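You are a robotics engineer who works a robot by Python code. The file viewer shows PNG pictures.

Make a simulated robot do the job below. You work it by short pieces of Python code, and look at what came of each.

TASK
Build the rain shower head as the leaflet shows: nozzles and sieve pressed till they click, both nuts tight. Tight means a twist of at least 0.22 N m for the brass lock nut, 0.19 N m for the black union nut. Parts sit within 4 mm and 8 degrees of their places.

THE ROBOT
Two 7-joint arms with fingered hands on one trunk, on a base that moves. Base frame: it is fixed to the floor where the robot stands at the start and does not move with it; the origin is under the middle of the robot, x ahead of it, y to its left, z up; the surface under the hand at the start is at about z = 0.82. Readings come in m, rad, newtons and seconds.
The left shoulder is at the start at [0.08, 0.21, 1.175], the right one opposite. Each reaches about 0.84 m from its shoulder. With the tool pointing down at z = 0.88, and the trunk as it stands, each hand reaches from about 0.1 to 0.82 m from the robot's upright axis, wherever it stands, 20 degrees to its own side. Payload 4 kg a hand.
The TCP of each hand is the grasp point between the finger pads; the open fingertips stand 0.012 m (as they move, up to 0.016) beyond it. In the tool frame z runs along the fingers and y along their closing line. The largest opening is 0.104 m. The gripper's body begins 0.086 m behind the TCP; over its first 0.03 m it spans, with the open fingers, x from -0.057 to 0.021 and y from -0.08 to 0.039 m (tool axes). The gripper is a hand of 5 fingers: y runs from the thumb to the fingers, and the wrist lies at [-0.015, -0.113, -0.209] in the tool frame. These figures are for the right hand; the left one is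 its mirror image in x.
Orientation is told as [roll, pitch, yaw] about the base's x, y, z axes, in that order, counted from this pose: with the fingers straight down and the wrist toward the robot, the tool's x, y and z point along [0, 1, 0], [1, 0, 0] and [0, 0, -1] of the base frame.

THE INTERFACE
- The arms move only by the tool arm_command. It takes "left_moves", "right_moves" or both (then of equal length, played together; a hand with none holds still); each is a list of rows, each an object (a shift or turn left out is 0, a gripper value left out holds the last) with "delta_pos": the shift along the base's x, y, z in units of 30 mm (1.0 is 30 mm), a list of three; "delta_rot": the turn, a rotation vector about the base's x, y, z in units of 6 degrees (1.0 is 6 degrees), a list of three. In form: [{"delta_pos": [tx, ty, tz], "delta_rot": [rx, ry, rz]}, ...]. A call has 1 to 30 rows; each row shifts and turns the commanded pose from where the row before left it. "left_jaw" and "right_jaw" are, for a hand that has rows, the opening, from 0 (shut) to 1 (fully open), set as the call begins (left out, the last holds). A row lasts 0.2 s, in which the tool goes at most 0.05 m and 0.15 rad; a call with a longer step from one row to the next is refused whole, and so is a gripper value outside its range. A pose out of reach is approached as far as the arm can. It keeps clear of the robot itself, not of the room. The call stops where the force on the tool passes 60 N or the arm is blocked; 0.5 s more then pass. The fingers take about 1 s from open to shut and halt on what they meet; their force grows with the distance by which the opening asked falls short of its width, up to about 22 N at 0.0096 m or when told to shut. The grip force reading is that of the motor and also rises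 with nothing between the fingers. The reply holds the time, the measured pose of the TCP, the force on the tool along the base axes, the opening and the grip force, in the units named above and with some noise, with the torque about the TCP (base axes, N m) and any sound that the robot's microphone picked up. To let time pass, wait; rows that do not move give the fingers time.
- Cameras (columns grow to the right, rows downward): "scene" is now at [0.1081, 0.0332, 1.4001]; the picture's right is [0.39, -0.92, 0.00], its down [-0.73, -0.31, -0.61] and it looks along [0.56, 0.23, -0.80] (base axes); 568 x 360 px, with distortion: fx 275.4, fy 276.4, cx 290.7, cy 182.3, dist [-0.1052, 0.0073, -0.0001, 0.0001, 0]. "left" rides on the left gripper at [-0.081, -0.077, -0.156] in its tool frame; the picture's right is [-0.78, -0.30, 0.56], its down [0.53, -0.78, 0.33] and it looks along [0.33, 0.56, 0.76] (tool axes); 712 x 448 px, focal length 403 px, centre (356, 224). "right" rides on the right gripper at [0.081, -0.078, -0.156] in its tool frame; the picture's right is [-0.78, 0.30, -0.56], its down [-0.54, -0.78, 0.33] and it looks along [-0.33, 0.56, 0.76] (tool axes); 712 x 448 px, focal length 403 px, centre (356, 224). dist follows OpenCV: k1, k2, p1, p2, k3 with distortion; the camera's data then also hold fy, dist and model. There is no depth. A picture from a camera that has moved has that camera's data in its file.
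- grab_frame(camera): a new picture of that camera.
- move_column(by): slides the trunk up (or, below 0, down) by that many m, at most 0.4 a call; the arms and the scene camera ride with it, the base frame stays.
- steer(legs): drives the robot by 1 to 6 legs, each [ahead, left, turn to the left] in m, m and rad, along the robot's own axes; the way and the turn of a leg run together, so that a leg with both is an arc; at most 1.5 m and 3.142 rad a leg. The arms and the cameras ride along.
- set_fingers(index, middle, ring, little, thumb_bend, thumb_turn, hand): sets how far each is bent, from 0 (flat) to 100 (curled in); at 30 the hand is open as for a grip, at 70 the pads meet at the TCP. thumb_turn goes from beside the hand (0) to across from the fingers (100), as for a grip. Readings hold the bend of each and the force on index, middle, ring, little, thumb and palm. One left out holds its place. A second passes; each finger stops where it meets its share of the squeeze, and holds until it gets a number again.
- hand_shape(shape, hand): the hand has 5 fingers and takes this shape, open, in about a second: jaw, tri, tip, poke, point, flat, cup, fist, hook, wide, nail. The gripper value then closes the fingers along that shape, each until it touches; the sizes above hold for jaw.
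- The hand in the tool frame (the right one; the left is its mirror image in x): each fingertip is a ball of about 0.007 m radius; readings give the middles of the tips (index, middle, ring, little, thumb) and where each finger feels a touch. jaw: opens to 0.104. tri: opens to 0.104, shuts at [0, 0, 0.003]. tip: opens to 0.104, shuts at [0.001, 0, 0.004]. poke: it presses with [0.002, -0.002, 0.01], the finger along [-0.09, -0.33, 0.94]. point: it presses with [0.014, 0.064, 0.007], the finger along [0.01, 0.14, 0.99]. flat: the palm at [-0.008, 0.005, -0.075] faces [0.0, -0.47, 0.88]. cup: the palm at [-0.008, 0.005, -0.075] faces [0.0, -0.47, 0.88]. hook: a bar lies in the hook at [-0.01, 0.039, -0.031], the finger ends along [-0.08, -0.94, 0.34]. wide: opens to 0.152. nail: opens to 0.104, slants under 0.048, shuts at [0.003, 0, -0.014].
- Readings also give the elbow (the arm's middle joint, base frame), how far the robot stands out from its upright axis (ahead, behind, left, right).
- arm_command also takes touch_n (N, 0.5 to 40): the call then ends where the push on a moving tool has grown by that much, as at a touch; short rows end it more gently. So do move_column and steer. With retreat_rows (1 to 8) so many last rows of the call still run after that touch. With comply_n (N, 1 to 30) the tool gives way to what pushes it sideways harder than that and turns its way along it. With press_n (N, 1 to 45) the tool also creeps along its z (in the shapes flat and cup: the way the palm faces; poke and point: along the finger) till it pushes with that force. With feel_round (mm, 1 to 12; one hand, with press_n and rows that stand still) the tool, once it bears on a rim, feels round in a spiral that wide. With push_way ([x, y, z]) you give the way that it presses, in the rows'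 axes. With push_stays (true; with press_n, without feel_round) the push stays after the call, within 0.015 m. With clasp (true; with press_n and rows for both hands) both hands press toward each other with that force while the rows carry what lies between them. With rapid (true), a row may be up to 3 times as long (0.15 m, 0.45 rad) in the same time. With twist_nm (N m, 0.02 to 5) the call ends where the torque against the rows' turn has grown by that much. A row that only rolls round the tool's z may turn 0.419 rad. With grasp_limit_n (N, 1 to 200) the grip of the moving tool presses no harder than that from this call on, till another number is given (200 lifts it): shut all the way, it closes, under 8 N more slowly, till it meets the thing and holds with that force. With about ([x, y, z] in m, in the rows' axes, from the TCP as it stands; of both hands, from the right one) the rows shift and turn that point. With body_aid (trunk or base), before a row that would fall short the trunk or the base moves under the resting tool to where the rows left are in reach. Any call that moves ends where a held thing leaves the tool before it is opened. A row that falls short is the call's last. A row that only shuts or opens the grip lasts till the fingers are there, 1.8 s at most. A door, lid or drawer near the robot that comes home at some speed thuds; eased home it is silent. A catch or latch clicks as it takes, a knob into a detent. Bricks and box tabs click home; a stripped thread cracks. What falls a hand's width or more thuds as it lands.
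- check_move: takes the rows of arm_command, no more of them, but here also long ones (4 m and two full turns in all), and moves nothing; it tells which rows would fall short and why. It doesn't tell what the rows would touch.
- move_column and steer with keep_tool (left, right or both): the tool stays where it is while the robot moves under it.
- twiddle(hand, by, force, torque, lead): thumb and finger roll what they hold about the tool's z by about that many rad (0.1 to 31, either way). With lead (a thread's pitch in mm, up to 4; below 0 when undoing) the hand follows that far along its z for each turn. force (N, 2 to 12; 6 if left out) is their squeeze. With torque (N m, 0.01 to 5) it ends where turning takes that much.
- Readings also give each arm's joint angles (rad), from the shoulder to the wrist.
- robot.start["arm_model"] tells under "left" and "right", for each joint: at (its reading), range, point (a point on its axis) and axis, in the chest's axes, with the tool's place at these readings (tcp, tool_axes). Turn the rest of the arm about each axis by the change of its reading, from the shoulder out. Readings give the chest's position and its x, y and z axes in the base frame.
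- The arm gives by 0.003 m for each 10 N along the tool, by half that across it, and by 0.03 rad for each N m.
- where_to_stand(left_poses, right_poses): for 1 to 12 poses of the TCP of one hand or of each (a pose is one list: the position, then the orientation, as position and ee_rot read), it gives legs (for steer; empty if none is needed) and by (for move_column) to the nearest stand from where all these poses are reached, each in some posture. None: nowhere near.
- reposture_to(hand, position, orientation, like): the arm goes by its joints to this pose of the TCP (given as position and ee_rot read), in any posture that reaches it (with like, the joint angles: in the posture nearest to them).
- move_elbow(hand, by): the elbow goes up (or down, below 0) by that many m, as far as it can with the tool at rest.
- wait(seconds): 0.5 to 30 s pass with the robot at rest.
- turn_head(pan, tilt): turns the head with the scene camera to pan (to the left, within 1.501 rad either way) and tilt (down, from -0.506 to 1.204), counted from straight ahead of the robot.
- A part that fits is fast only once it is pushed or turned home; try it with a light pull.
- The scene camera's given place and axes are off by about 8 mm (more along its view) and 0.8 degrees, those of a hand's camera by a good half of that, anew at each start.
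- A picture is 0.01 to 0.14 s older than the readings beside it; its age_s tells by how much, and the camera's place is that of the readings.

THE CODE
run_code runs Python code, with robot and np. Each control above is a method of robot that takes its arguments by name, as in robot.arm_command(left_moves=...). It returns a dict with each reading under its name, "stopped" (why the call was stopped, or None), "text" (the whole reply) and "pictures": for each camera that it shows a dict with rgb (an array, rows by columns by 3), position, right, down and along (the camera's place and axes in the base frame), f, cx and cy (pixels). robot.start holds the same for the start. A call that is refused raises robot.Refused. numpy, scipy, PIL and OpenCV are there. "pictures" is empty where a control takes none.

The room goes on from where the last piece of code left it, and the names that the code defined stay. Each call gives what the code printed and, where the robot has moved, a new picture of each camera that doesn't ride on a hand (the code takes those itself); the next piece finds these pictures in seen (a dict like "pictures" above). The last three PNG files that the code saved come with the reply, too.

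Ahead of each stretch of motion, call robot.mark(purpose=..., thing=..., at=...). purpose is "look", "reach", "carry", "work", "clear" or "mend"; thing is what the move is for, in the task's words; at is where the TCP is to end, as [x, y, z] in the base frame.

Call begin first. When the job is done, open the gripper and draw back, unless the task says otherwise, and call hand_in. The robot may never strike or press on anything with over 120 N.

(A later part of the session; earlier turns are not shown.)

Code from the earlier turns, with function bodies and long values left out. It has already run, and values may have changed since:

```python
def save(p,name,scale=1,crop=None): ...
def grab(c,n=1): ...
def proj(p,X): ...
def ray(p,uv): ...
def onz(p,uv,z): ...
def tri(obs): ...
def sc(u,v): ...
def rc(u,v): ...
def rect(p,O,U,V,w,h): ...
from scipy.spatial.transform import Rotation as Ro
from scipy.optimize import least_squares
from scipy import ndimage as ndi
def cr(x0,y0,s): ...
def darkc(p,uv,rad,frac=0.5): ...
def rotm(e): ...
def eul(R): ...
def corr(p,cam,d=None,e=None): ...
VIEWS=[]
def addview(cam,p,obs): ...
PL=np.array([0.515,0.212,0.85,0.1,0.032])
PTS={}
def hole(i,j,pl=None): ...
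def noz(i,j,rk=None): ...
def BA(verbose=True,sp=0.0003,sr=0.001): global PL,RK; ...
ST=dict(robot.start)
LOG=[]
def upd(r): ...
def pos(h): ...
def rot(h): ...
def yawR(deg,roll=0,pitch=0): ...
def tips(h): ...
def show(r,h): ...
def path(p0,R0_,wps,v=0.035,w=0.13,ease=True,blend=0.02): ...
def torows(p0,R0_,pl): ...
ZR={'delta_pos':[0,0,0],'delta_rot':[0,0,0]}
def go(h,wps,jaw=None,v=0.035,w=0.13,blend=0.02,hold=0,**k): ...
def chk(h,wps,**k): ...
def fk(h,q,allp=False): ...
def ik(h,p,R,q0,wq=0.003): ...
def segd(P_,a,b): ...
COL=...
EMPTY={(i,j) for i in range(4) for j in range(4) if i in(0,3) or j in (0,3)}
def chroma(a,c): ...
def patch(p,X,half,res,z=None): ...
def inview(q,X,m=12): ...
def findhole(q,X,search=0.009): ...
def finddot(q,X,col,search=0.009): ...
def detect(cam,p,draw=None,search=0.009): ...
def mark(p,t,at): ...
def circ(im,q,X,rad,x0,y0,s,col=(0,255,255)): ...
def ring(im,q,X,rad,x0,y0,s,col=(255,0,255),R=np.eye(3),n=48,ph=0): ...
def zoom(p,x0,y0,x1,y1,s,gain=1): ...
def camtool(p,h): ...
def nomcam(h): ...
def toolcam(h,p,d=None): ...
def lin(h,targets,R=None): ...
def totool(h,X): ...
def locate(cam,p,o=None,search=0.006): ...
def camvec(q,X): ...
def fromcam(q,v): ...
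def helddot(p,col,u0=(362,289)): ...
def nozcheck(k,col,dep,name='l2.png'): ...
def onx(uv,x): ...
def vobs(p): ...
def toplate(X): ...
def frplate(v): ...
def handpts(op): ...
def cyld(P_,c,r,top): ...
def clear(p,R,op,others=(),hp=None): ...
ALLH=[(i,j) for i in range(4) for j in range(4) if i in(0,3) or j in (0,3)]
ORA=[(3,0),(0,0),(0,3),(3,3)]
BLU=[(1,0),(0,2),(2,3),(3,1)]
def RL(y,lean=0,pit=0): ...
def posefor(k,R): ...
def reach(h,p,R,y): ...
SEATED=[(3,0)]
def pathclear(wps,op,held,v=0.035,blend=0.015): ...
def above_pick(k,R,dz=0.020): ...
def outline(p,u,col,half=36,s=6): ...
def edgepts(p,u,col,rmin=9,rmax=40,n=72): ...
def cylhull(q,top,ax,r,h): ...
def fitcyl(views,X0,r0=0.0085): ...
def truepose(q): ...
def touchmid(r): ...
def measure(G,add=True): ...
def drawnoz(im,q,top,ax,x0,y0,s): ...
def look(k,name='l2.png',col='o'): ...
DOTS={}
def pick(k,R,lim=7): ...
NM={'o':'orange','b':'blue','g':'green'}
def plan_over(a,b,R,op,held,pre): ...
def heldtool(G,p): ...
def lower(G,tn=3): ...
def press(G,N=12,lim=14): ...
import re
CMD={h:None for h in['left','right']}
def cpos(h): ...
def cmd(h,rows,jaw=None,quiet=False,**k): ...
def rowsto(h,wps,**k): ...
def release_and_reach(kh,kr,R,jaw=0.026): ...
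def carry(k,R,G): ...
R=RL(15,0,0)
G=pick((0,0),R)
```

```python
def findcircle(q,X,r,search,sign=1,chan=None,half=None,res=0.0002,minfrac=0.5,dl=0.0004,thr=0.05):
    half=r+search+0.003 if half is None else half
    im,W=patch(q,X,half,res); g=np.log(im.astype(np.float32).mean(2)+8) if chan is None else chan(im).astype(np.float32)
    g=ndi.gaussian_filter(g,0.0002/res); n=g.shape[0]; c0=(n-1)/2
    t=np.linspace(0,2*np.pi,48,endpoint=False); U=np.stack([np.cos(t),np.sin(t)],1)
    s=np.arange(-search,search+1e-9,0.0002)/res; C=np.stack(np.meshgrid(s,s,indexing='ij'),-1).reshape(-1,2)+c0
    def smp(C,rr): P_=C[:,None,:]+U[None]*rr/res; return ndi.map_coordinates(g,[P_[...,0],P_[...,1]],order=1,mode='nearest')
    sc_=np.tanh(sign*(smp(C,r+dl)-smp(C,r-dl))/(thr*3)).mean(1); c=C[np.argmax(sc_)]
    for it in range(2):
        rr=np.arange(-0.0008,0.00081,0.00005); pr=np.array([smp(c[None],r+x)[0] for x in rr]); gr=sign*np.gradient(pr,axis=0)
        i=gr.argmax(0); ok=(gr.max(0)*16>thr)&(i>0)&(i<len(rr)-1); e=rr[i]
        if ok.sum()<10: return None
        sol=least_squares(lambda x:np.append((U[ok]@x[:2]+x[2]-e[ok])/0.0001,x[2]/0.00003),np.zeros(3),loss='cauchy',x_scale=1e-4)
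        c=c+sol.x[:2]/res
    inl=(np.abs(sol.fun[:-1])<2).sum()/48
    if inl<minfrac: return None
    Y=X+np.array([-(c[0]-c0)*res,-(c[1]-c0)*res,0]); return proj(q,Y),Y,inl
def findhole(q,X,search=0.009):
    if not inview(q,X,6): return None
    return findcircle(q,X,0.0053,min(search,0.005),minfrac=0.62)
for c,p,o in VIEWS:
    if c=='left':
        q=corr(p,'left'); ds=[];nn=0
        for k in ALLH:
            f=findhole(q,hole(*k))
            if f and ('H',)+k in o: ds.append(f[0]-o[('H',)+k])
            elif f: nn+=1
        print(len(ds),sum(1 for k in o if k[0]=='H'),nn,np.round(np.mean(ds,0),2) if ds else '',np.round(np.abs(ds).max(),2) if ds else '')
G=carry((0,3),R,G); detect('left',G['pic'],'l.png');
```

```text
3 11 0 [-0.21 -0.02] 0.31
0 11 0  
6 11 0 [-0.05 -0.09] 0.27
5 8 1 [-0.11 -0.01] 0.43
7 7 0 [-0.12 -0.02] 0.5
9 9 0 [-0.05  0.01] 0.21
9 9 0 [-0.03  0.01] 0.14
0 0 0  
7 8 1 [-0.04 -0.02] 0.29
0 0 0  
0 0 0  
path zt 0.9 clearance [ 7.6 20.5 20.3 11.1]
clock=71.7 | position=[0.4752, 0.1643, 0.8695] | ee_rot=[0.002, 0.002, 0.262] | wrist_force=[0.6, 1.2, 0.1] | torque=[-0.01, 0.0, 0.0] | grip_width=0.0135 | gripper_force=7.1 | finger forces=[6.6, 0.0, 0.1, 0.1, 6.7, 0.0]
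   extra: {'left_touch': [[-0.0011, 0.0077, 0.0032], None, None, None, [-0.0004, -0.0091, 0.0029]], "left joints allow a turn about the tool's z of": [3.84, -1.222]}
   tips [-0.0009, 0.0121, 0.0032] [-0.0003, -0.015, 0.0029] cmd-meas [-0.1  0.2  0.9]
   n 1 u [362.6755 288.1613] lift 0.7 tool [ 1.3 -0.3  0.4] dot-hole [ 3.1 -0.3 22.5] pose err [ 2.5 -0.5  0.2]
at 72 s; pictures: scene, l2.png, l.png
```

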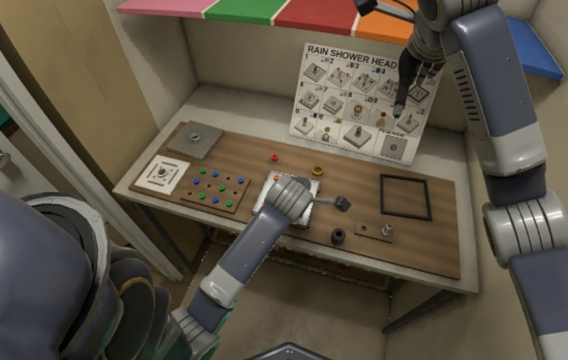

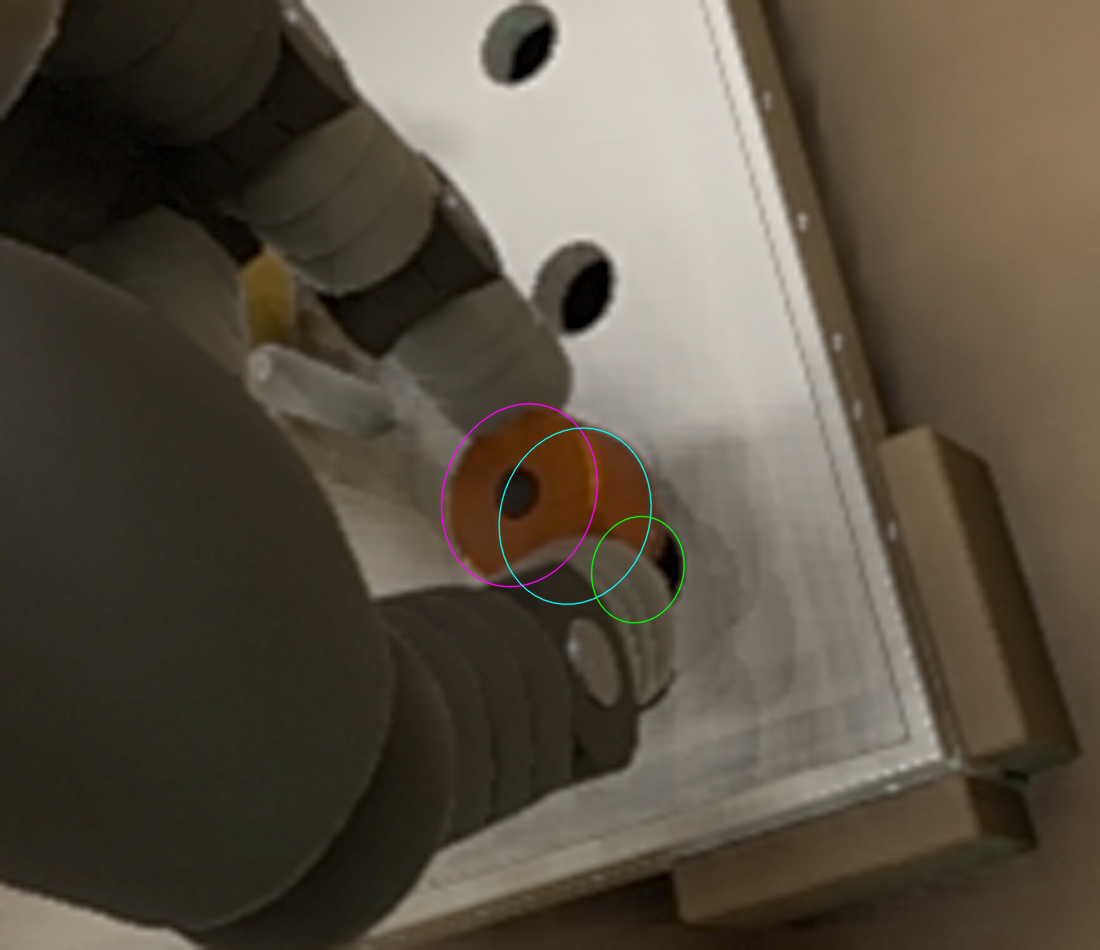

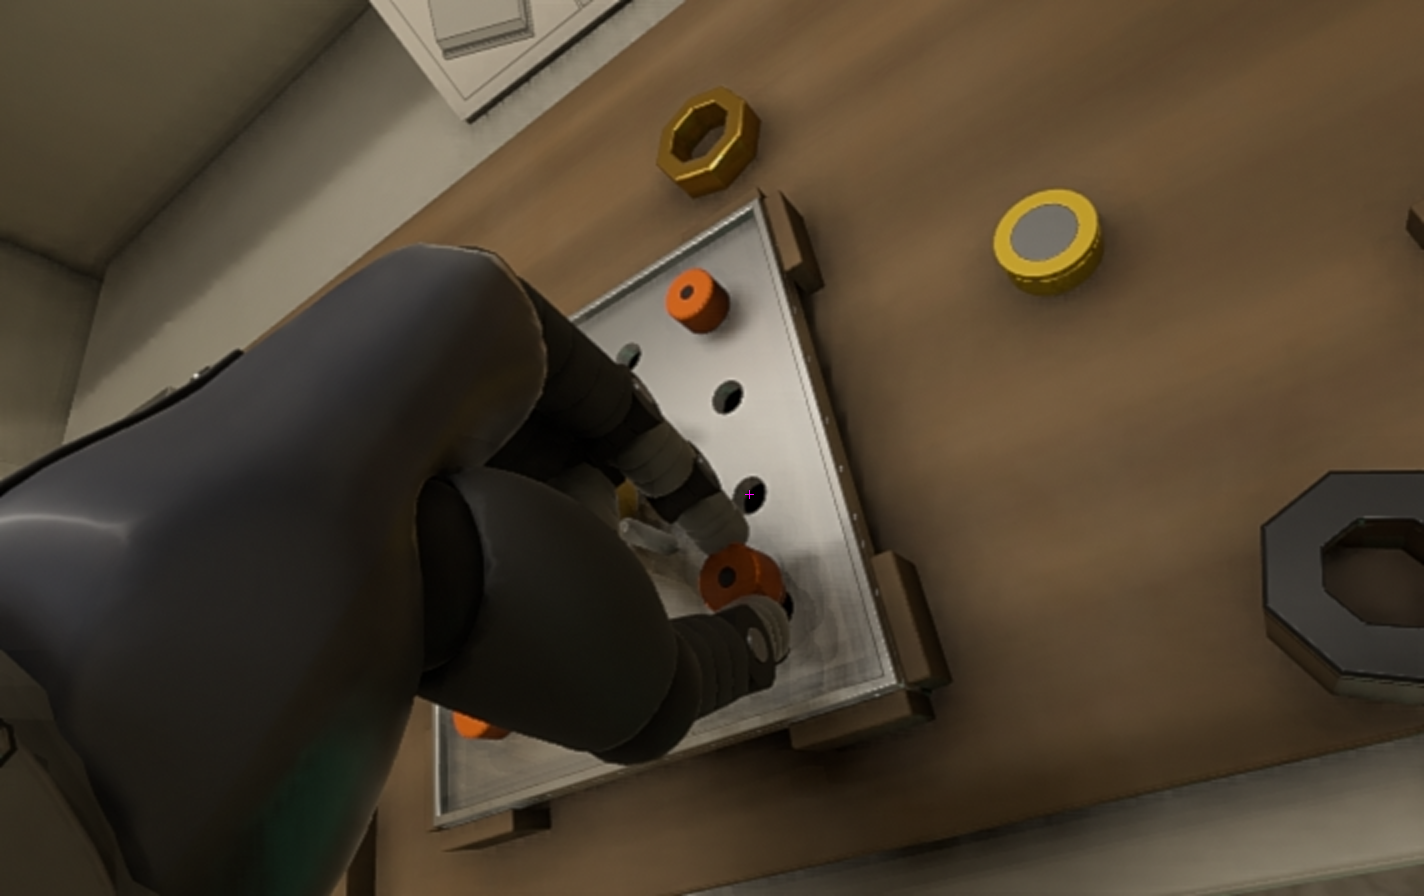

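```python
def findblob(q,X,search):
    im,W=patch(q,X,0.014,0.0002); g=im.astype(float).mean(2); bg=np.percentile(g,65); best=None
    if bg<45: return None
    for th in [0.68,0.78,0.58]:
        m=ndi.binary_fill_holes(g<bg*th); lab,n=ndi.label(m)
        for k in range(1,n+1):
            mk=lab==k; ar=mk.sum()*0.2**2
            if not 75<ar<105: continue
            P_=W[mk]; c=P_.mean(0); ev=np.linalg.eigvalsh(np.cov(P_[:,:2].T))
            if ev[1]/ev[0]>1.15 or np.linalg.norm(c-X)>search or abs(ar/(4*np.pi*np.sqrt(ev[0]*ev[1])*1e6)-1)>0.012: continue
            return (proj(q,c),c,2*np.sqrt(ar/np.pi))
def findhole(q,X,search=0.009):
    if not inview(q,X,6): return None
    return findblob(q,X,search) or findcircle(q,X,0.0053,min(search,0.005),minfrac=0.6,chan=lambda im:np.sqrt(im.astype(np.float32).mean(2))/5)
G=measure(G,False)
r=lower(G)
if r is not None and G['d'][2]<0.0178 and np.hypot(*G['d'][:2])<0.002: r=press(G)
```

```text
n 2 u [362.7323 288.1446] lift 0.7 tool [ 1.3 -0.3  0.4] dot-hole [ 3.  -0.5 22.8] pose err [ 2.4 -0.7  0.4]
   n 2 u [362.7294 288.1694] lift 0.7 tool [ 1.3 -0.3  0.4] dot-hole [ 0.3 -0.4 22. ] pose err [ 2.  -0.4 -1. ]
clock=74.0 | position=[0.4735, 0.1637, 0.8635] | ee_rot=[0.002, 0.004, 0.262] | wrist_force=[1.6, -0.6, -0.1] | torque=[0.01, 0.01, -0.01] | grip_width=0.0139 | gripper_force=7.0 | finger forces=[6.6, 0.0, 0.1, 0.0, 6.0, 0.0]
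   STOP: stopped in row 6 (left hand): the force on the tool changed by as much as was asked; the commanded pose now lies on the row's line, as far along as the tool got
   extra: {'left_touch': [[-0.0009, 0.0081, 0.0045], None, None, None, [-0.0012, -0.0088, 0.0039]], "left joints allow a turn about the tool's z of": [3.84, -1.222], 'stopped in row 6 (left hand)': "the force on the tool changed by as much as was asked; the commanded pose now lies on the row's line, as far along as the tool got"}
   from seat [ 0.8 -0.8  5. ]
   n 1 u [362.8832 287.6817] lift 0.8 tool [ 1.1 -0.2  0.4] dot-hole [ 0.9 -0.7 15.9] pose err [ 1.8 -0.2 -0.5]
clock=75.5 | position=[0.4738, 0.1656, 0.8571] | ee_rot=[-0.001, -0.009, 0.26] | wrist_force=[1.6, 0.0, 10.7] | torque=[-0.02, -0.11, -0.02] | grip_width=0.014 | gripper_force=14.8 | finger forces=[19.1, 0.0, 0.1, 0.0, 13.3, 0.0]
   extra: {'left_mean force': [1.3, -0.19, 9.66], 'left_touch': [[-0.0013, 0.0087, 0.0057], None, None, None, [-0.0006, -0.0089, 0.0025]], 'right_mean force': [0.09, -0.12, -0.18], "left joints allow a turn about the tool's z of": [3.84, -1.396], 'heard': 'snap'}
   tips [-0.001, 0.0113, 0.0041] [-0.0012, -0.0137, 0.0024] HEARD snap
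   n 1 u [361.4858 286.7477] lift 1.1 tool [1.5 0.4 0.1] dot-hole [ 1.5  0.8 10. ] pose err [ 1.6 -1.1 -0.3]
at 76 s; pictures: scene, l2.png
```

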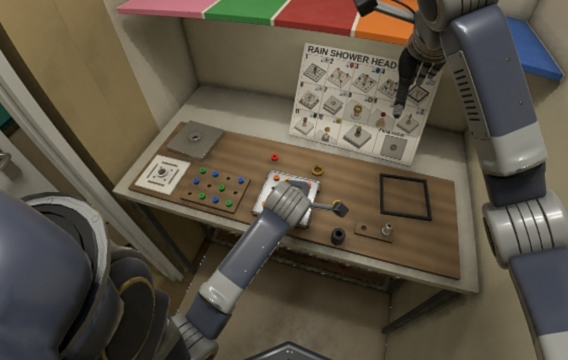

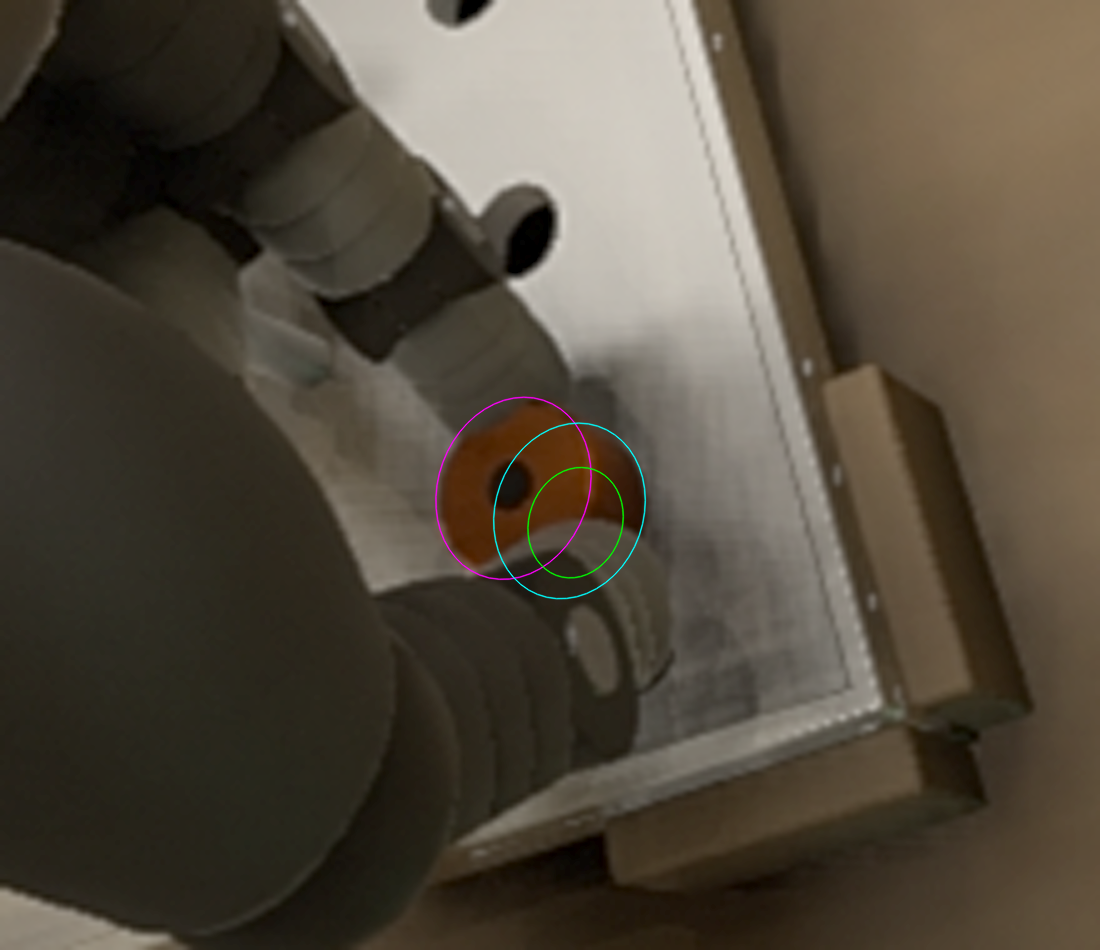

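```python
SD={}
def colof(k): return 'o' if k in ORA else 'b' if k in BLU else 'g'
def updSD():
    for k,L in DOTS.items():
        A=np.diag([1/.0015**2,1/.0015**2,1/.0004**2]); b=A@(hole(*k)+[0,0,0.0104])
        for q,u,n in L:
            if n<1: continue
            d=ray(q,u); M=(np.eye(3)-np.outer(d,d))/(0.0002+0.0006/n)**2; A=A+M; b=b+M@q['position']
        SD[k]=np.linalg.solve(A,b)-hole(*k)
def locate(cam,p,o=None,search=0.006,dots=True):
    o=dict(detect(cam,p,search=search) if o is None else o); q0=corr(p,cam)
    X=[PTS[k] if isinstance(k,str) else (hole(*k[1:]) if k[0]=='H' else noz(*k[1:])) for k in o]; U=list(o.values()); w=[0.15 if k[0]=='H' else 0.4 for k in o]
    nh=sum(k[0]=='H' for k in o)
    if dots and (nh<4) and np.linalg.norm((q0['position']+0.19*q0['along']-PL[:3])[:2])<0.11:
        for k in SD:
            if k in EMPTY: continue
            f=finddot(q0,hole(*k)+SD[k],colof(k),0.005)
            if f: X.append(hole(*k)+SD[k]); U.append(f[0]); w.append(0.7)
    if not X: return q0,0,None
    X=np.array(X);U=np.array(U);w=np.array(w)[:,None]
    def mk(e):
        q=dict(q0); Re=Ro.from_rotvec(e[3:]).as_matrix(); c=q0['position']+q0['along']*0.19
        q['position']=c+Re@(q0['position']-c)+e[:3]
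        for k in ['right','down','along']: q[k]=Re@q0[k]
        return q
    s=least_squares(lambda e:np.concatenate([((proj(mk(e),X)-U)/w).ravel(),e/np.array([.0014,.0012,.0006,.002,.002,.003])]),np.zeros(6),x_scale=0.001,loss='soft_l1')
    return mk(s.x),len(X),s.x
def survey(p,verbose=True):
    q,n,e=locate('left',p)
    for k in SEATED:
        f=finddot(q,hole(*k)+[0,0,0.0103],colof(k),0.006)
        if f: DOTS.setdefault(k,[]).append((q,f[0],n))
    updSD()
    if verbose: print('   seated',{k:np.round(v*1e3,1).tolist() for k,v in SD.items()})
survey(G['pic'])
POFF=np.array([-0.0015,0.0004,0])
def carry(k,R,G):
    G['tm']=[]; G['k']=k
    p=cpos('left'); tgt=hole(*k)+POFF+[0,0,0.0238]-R@(G['th']-[0.0003,0.0003,0.0005])
    wps=plan_over(p,tgt,R,0,True,[(p+[0,0,0.011],None)])[1:]
    pl=[(p+[0,0,0.004],rot('left')),(p+[0,0,0.011],rot('left'))]; pl+=path(pl[-1][0],rot('left'),wps,v=0.035,blend=0.012)
    mark('carry',NM[G['col']]+' nozzle',hole(*k)+[0,0,0.011])
    r=cmd('left',torows(p,rot('left'),pl),quiet=True); print('   carried',r['left_position'],r['left_wrist_force'],r['stopped'],r['left_finger forces'],'tips',r['left_fingertips'][0],r['left_fingertips'][4],'cmd-meas',np.round((cpos('left')-pos('left'))*1e3,1))
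    if touchmid(r) is not None: G['tm'].append(touchmid(r))
    measure(G,False); survey(G['pic'],False); return G
R=RL(50,0,0)
release_and_reach((0,3),(2,3),R); updSD()
G=pick((2,3),R)
G=carry((1,0),R,G); save(G['pic'],'l.png',2)
```

```text
seated {(3, 0): [1.7, 1.3, 10.6], (0, 0): [0.5, 0.6, 10.4], (3, 3): [0.9, 0.4, 10.5]}
released [0.4729, 0.1661, 0.8774] 0.0255 None None cmd-meas [-0.9 -0.5  0.5]
   seated (3, 3) [ 1.4  0.6 10.3] n 3
   seated (0, 3) [ 1.4  0.3 10.3] n 3
path zt 0.94 clearance [15.2 18.8 12.5 14. ]
above [0.5154, 0.3675, 0.8775] None cmd-meas [-1.5 -0.9 -1.8]
pick n 3 dot [-0.3 -0.  -0. ] move [ -3.6  -1.5 -21.5] pose err [ 1.2  0.1 -1.8]
   down [ 0.6  0.2 -0.9] True None
   off [-0.3  1.1 -0.6]
clock=82.8 | position=[0.512, 0.3658, 0.8556] | ee_rot=[0.005, 0.001, 0.868] | wrist_force=[-0.8, -1.0, 1.7] | torque=[-0.01, 0.0, -0.01] | grip_width=0.0123 | gripper_force=0.7 | finger forces=[0.8, 0.0, 0.0, 0.0, 1.9, 0.0]
   extra: {'left_touch': [[0.0003, 0.0095, 0.0043], None, None, None, [-0.0005, -0.0106, 0.007]], "left joints allow a turn about the tool's z of": [2.967, -2.269]}
   tips [-0.0012, 0.0163, 0.0043] [-0.0005, -0.0136, 0.0044]
   in rack [1.  1.5 0. ] tool [1.1 1.9 1. ] [362.2602 284.069 ]
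path zt 0.89 clearance [24.5  8.4  8.7 40.2]
   carried [0.495, 0.26, 0.869] [0.2, 0.6, -0.1] None [6.3, 0.0, 0.0, 0.0, 6.4, 0.2] tips [-0.0003, 0.0147, 0.0044] [0.0005, -0.0123, 0.0034] cmd-meas [-1.1  1.9  1.4]
   n 6 u [360.0636 283.4525] lift 1.0 tool [1.6 2.3 0.1] dot-hole [ 1.5 -1.9 20.8] pose err [ 1.7 -0.6 -1.4]
at 85 s; pictures: scene, l3.png, l2.png, l.png
```

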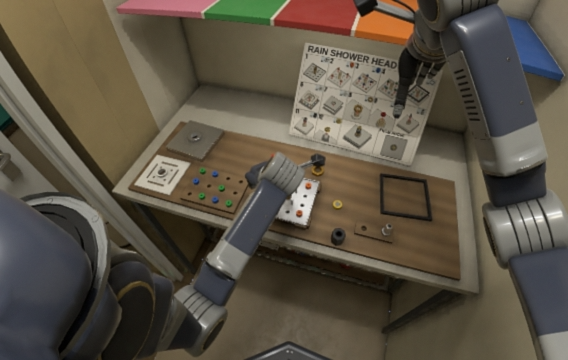

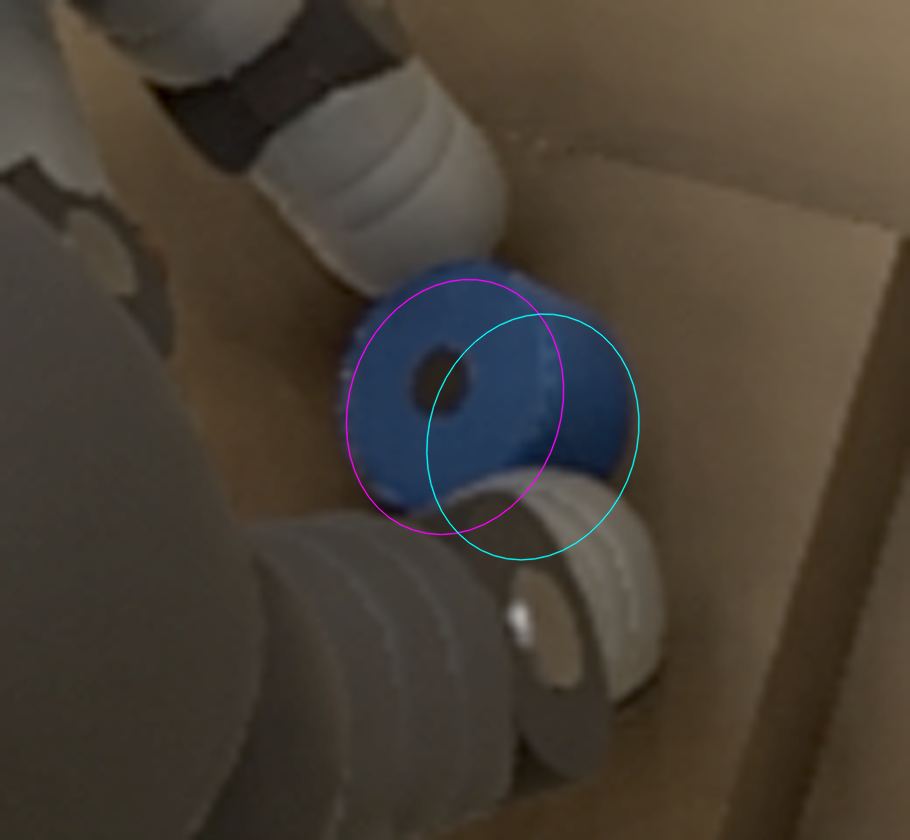

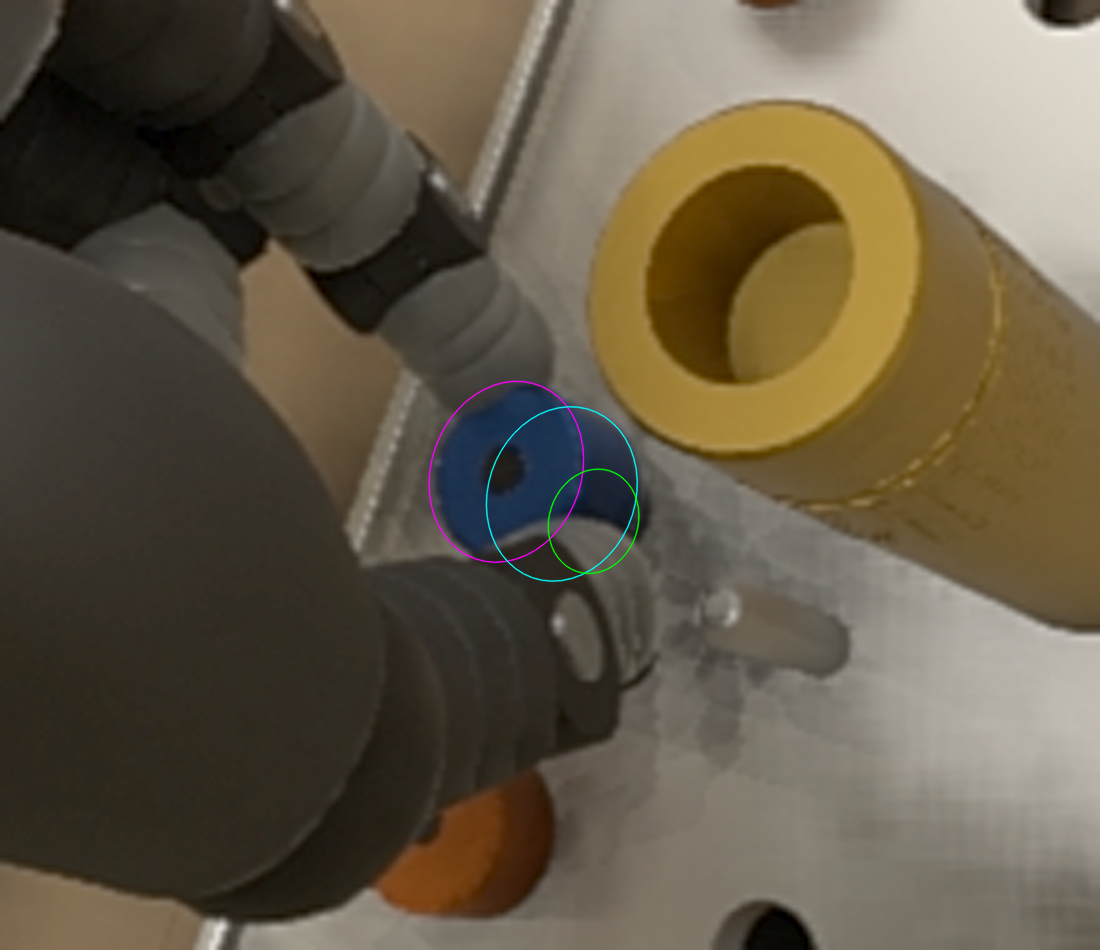

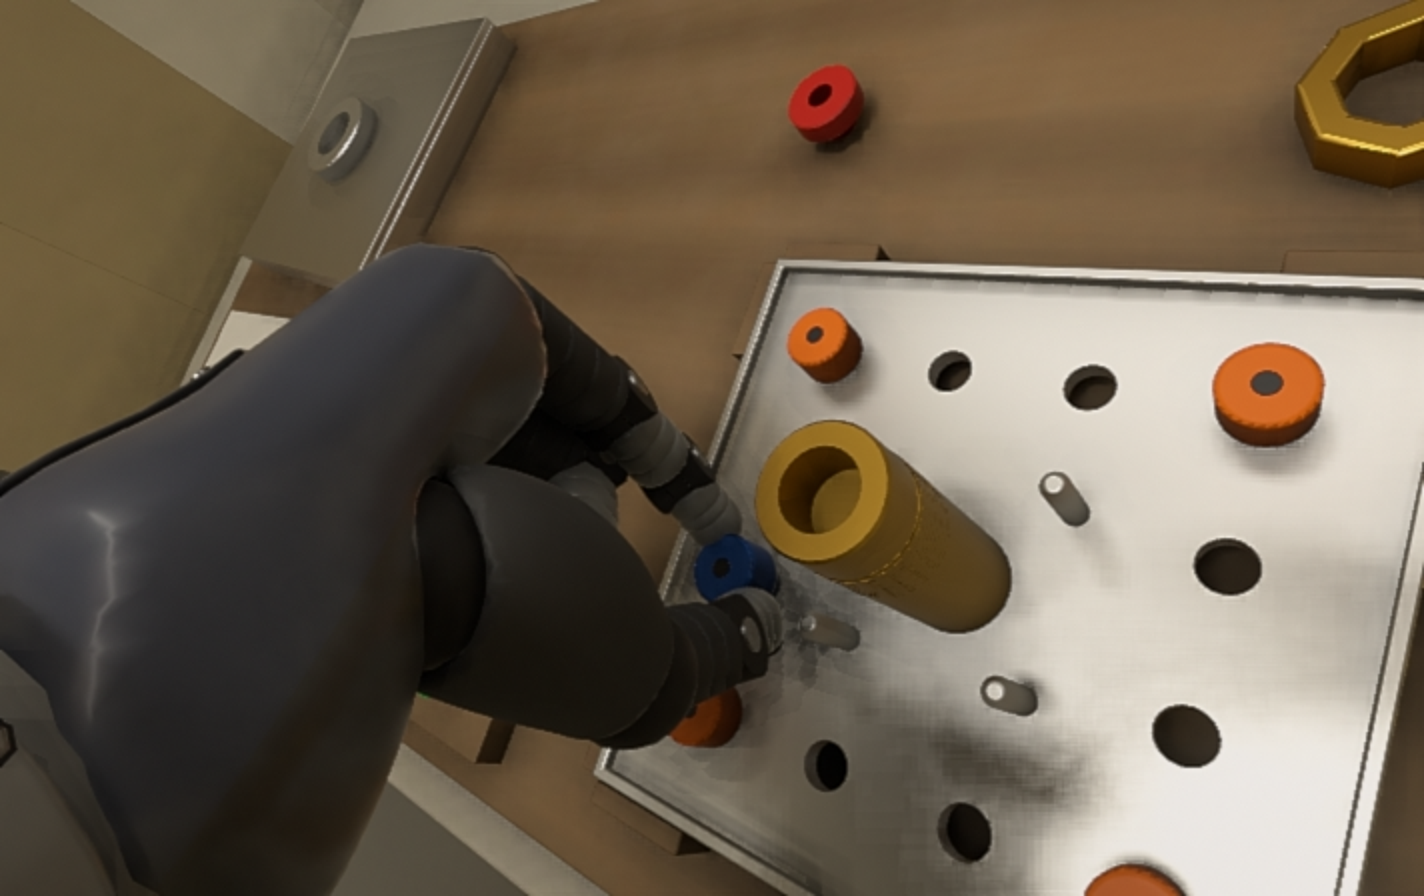

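```python
def finish(G):
    r=lower(G)
    if r is not None and G['d'][2]<0.0178 and np.hypot(*G['d'][:2])<0.002:
        r=press(G); return r.get('heard')=='snap' and G['d'][2]<0.0118
    return False
POFF=np.array([-0.0015,0.0005,0.0012])
ok=finish(G); print(ok)
```

```text
n 6 u [360.0443 283.5036] lift 1.0 tool [1.6 2.3 0.1] dot-hole [ 0.4  1.1 21.1] pose err [ 1.4 -1.3 -0.5]
clock=87.4 | position=[0.492, 0.2624, 0.865] | ee_rot=[-0.003, 0.002, 0.877] | wrist_force=[0.4, 1.2, -0.4] | torque=[-0.01, 0.01, 0.0] | grip_width=0.0137 | gripper_force=6.9 | finger forces=[6.9, 0.1, 0.1, 0.1, 6.0, 0.1]
   STOP: stopped in row 7 (left hand): the force on the tool changed by as much as was asked; the commanded pose now lies on the row's line, as far along as the tool got
   extra: {'left_touch': [[-0.0002, 0.0116, 0.0038], None, None, None, [0.0004, -0.0059, 0.0028]], "left joints allow a turn about the tool's z of": [4.014, -2.443], 'stopped in row 7 (left hand)': "the force on the tool changed by as much as was asked; the commanded pose now lies on the row's line, as far along as the tool got"}
   from seat [-1.7 -0.2  7.4]
   n 6 u [359.7218 283.363 ] lift 1.0 tool [1.7 2.4 0. ] dot-hole [-1.2  1.  17.1] pose err [ 1.9 -0.3 -1.1]
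clock=88.7 | position=[0.4917, 0.2626, 0.8578] | ee_rot=[-0.009, -0.007, 0.877] | wrist_force=[2.5, -0.2, 8.7] | torque=[0.01, -0.04, -0.02] | grip_width=0.0136 | gripper_force=14.1 | finger forces=[16.2, 0.0, 0.1, 0.1, 15.5, 0.1]
   extra: {'left_mean force': [2.19, 0.5, 8.39], 'left_touch': [[0.0002, 0.0112, 0.004], None, None, None, [0.0004, -0.0075, 0.0031]], 'right_mean force': [0.35, -0.05, -0.05], "left joints allow a turn about the tool's z of": [4.014, -2.443], 'heard': 'snap'}
   tips [-0.0003, 0.0147, 0.0044] [-0.0002, -0.0119, 0.0036] HEARD snap
   n 6 u [358.0638 281.9157] lift 1.5 tool [ 2.1  3.2 -0.4] dot-hole [-1.5  1.6 11.4] pose err [ 1.7 -0.8 -0.1]
True
at 89 s; pictures: scene, l2.png
```

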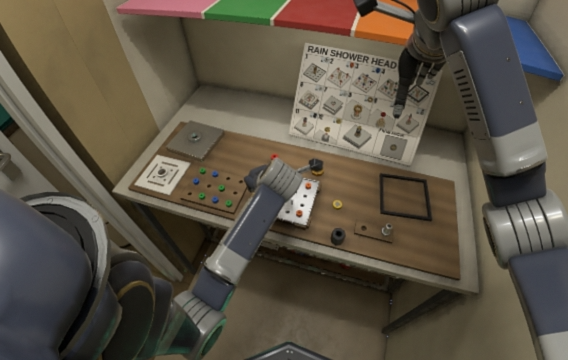

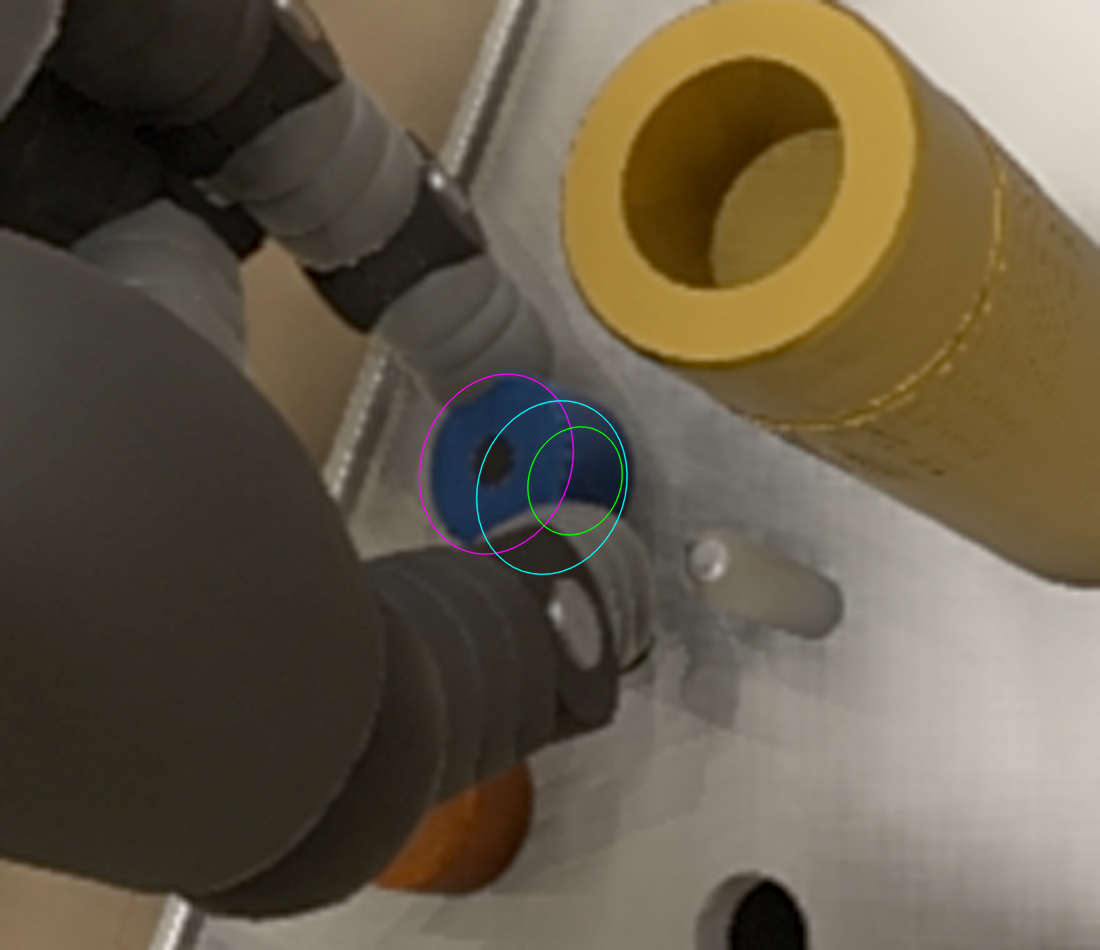

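```python
def press(G,N=12,lim=14):
    p=pos('left'); rad=p[:2]-np.array([0.08,0.21]); rad/=np.linalg.norm(rad); d=-rad*0.00011*N/4; c=-0.7*G['d'][:2]/2
    mk=lambda v:{'delta_pos':[float(v[0]/0.03),float(v[1]/0.03),0],'delta_rot':[0,0,0]}
    r=cmd('left',[mk(d+c)]*2+[mk(d)]*2+[ZR]*2,press_n=N,push_way=[0,0,-1],grasp_limit_n=lim,quiet=True); print('   pressed',r['left_position'],r['left_wrist_force'],r['stopped'],r['left_finger forces'],'HEARD',r.get('heard'))
    measure(G,False); return r
R=RL(-40,0,0)
release_and_reach((1,0),(2,1),R); updSD()
G=pick((2,1),R)
G=carry((3,1),R,G); save(G['pic'],'l.png',2); survey(G['pic'])
```

```text
released [0.4922, 0.2618, 0.8781] 0.0257 None None cmd-meas [-0.6  0.7  0.5]
   seated (3, 0) [ 1.4  1.8 10.3] n 6
   seated (3, 3) [ 0.9 -0.1 10.3] n 6
   seated (1, 0) [-1.1  2.1 10.3] n 6
path zt 0.89 clearance [26.8 12.4 11.8 14. ]
above [0.506, 0.448, 0.8743] None cmd-meas [-1.3  0.2  0.5]
pick n 6 dot [-0.1  0.1 -0. ] move [  0.    0.1 -18.4] pose err [-1.9  0.3 -1.8]
   down [-1.1 -0.3 -0.2] True [[-0.0029, 0.0245, 0.0125], None, None, None, None]
   off [-0.3  0.8 -0.2]
clock=97.2 | position=[0.5038, 0.4474, 0.8555] | ee_rot=[-0.001, -0.004, -0.698] | wrist_force=[-0.6, 0.1, 0.4] | torque=[0.0, 0.0, -0.02] | grip_width=0.0122 | gripper_force=4.0 | finger forces=[5.6, 0.0, 0.1, 0.0, 5.0, 0.0]
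   extra: {'left_touch': [[-0.0016, 0.0065, 0.0054], None, None, None, [-0.0001, -0.0109, 0.0026]], "left joints allow a turn about the tool's z of": [0.873, -3.491]}
   tips [-0.0011, 0.0106, 0.0041] [-0.0001, -0.0165, 0.0033]
   in rack [-0.7  1.1  0. ] tool [ 0.8 -1.9  0.3] [364.602  290.7077]
path zt 0.89 clearance [22.   7.9 10.3 16.5]
   carried [0.5576, 0.2387, 0.8693] [-0.2, 0.1, -0.4] None [3.2, 0.0, 0.0, 0.0, 3.2, 0.0] tips [-0.0008, 0.0122, 0.0038] [0.0001, -0.016, 0.0026] cmd-meas [0. 0. 0.]
   n 5 u [364.8305 290.4758] lift 0.5 tool [ 0.4 -2.1 -0.2] dot-hole [-5.1  2.2 23.1] pose err [1.1 1.1 0.3]
   seated {(3, 0): [1.4, 1.3, 10.8], (0, 0): [0.5, 0.6, 10.4], (3, 3): [0.6, -0.3, 11.1], (0, 3): [0.7, -0.8, 11.0], (1, 0): [-0.8, 1.2, 10.8]}
at 100 s; pictures: scene, l3.png, l2.png, l.png
```

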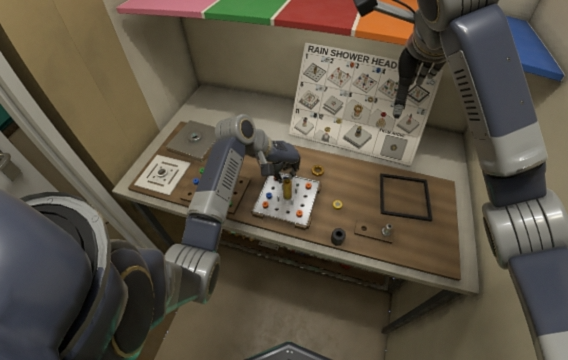

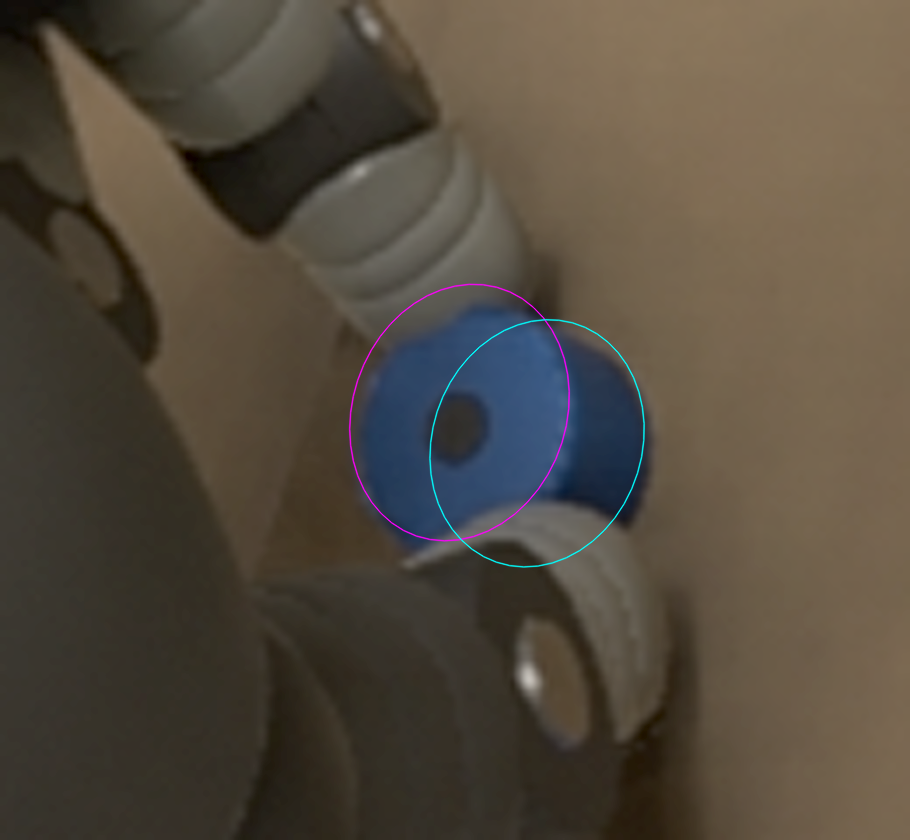

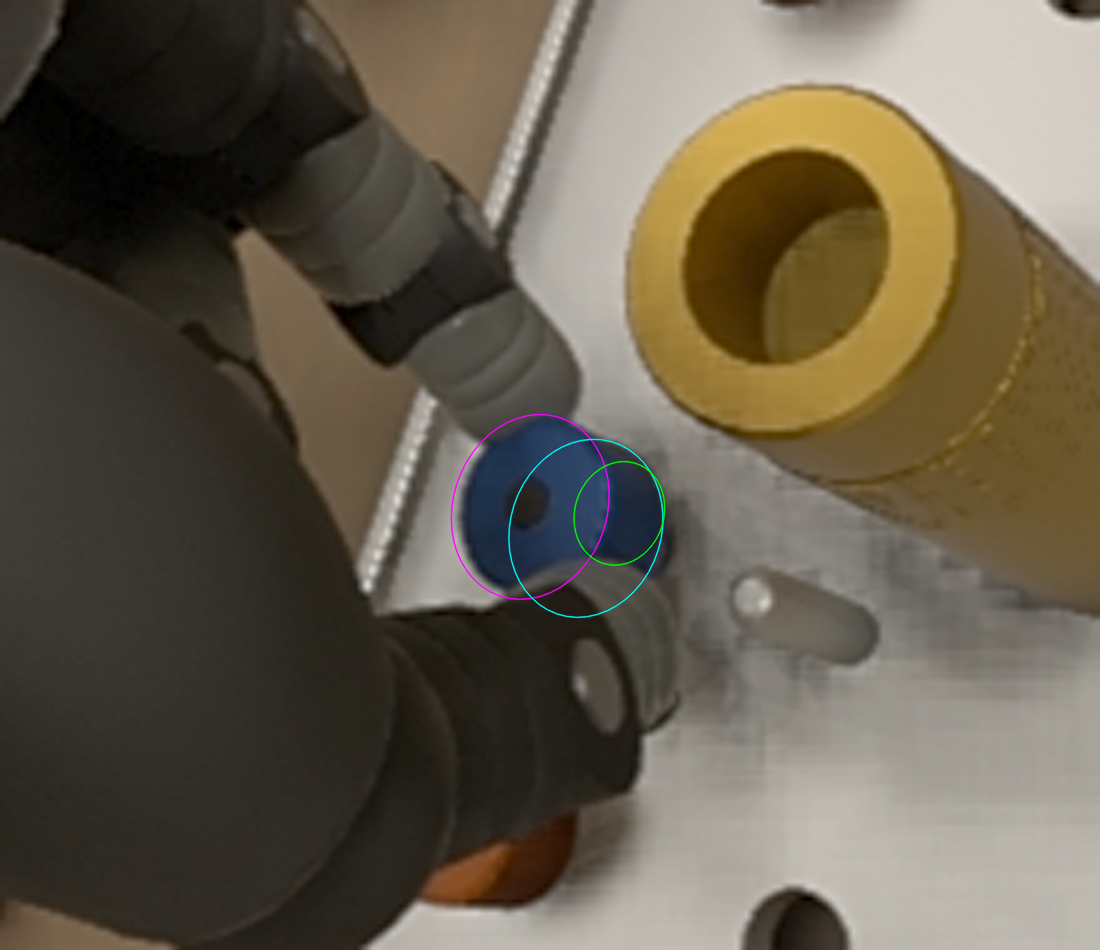

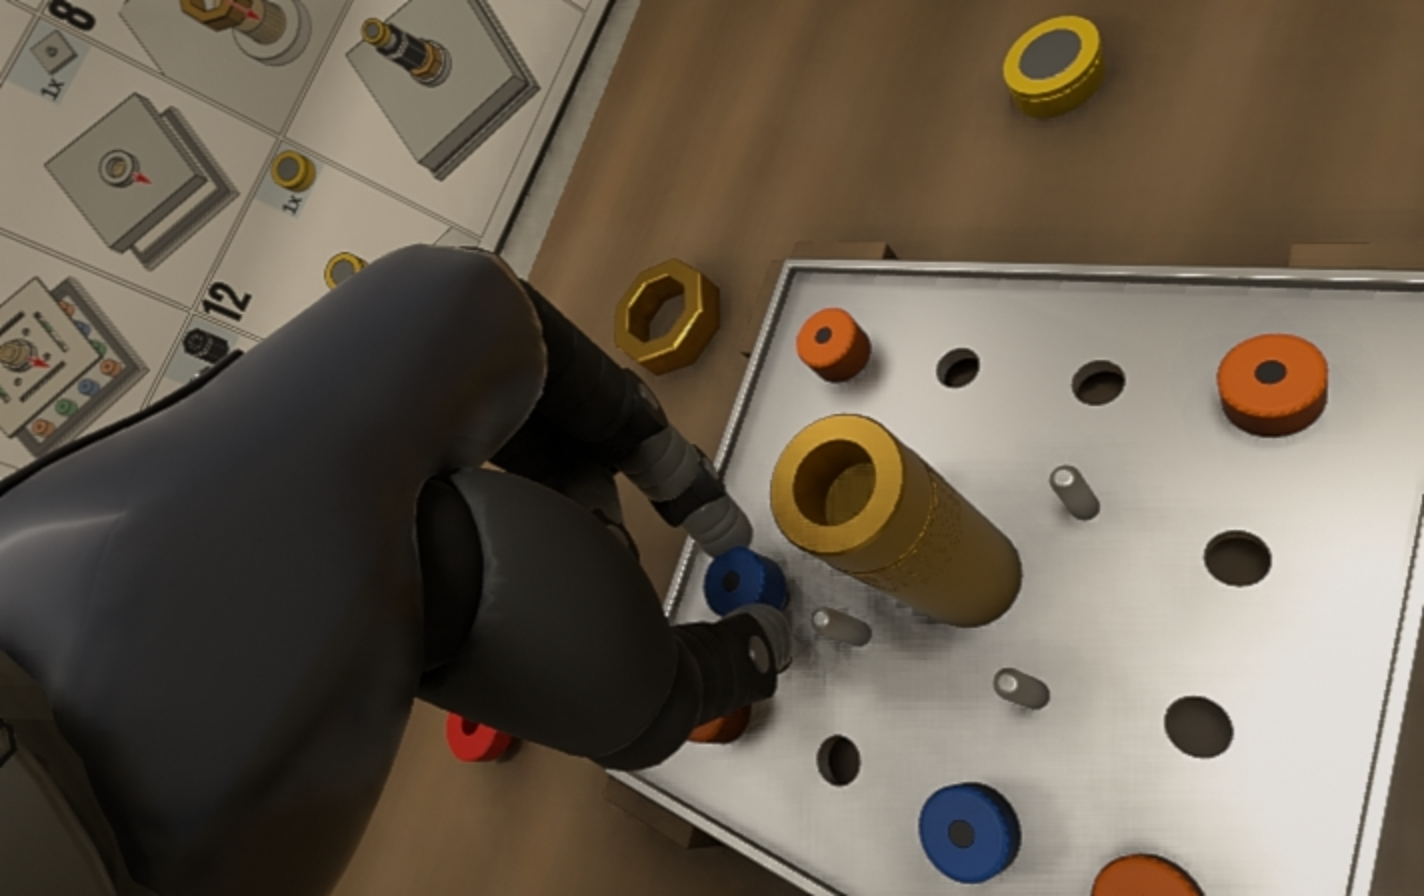

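```python
print(LOG[-1][-300:])
ok=finish(G); print(ok)
```

```text
's z of: [1.396, -3.142]
trunk travel left (down, up): [-0.65, 0.19]
robot x, y, heading: [-0.0004, -0.0021, -0.0]
stands out: [0.668, 0.27, 0.379, 0.281]
chest position: [0.0043, 0.0009, 1.2753]
chest axes: [[1.0, 0.0, -0.003], [0.0, 1.0, -0.001], [0.003, 0.001, 1.0]]
head pan, tilt: [0.398, 0.916]
   n 5 u [364.8446 290.4241] lift 0.5 tool [ 0.4 -2.1 -0.2] dot-hole [ 2.2 -1.4 23.4] pose err [ 0.4  1.3 -0.2]
False
at 101 s; pictures: scene, l2.png
```

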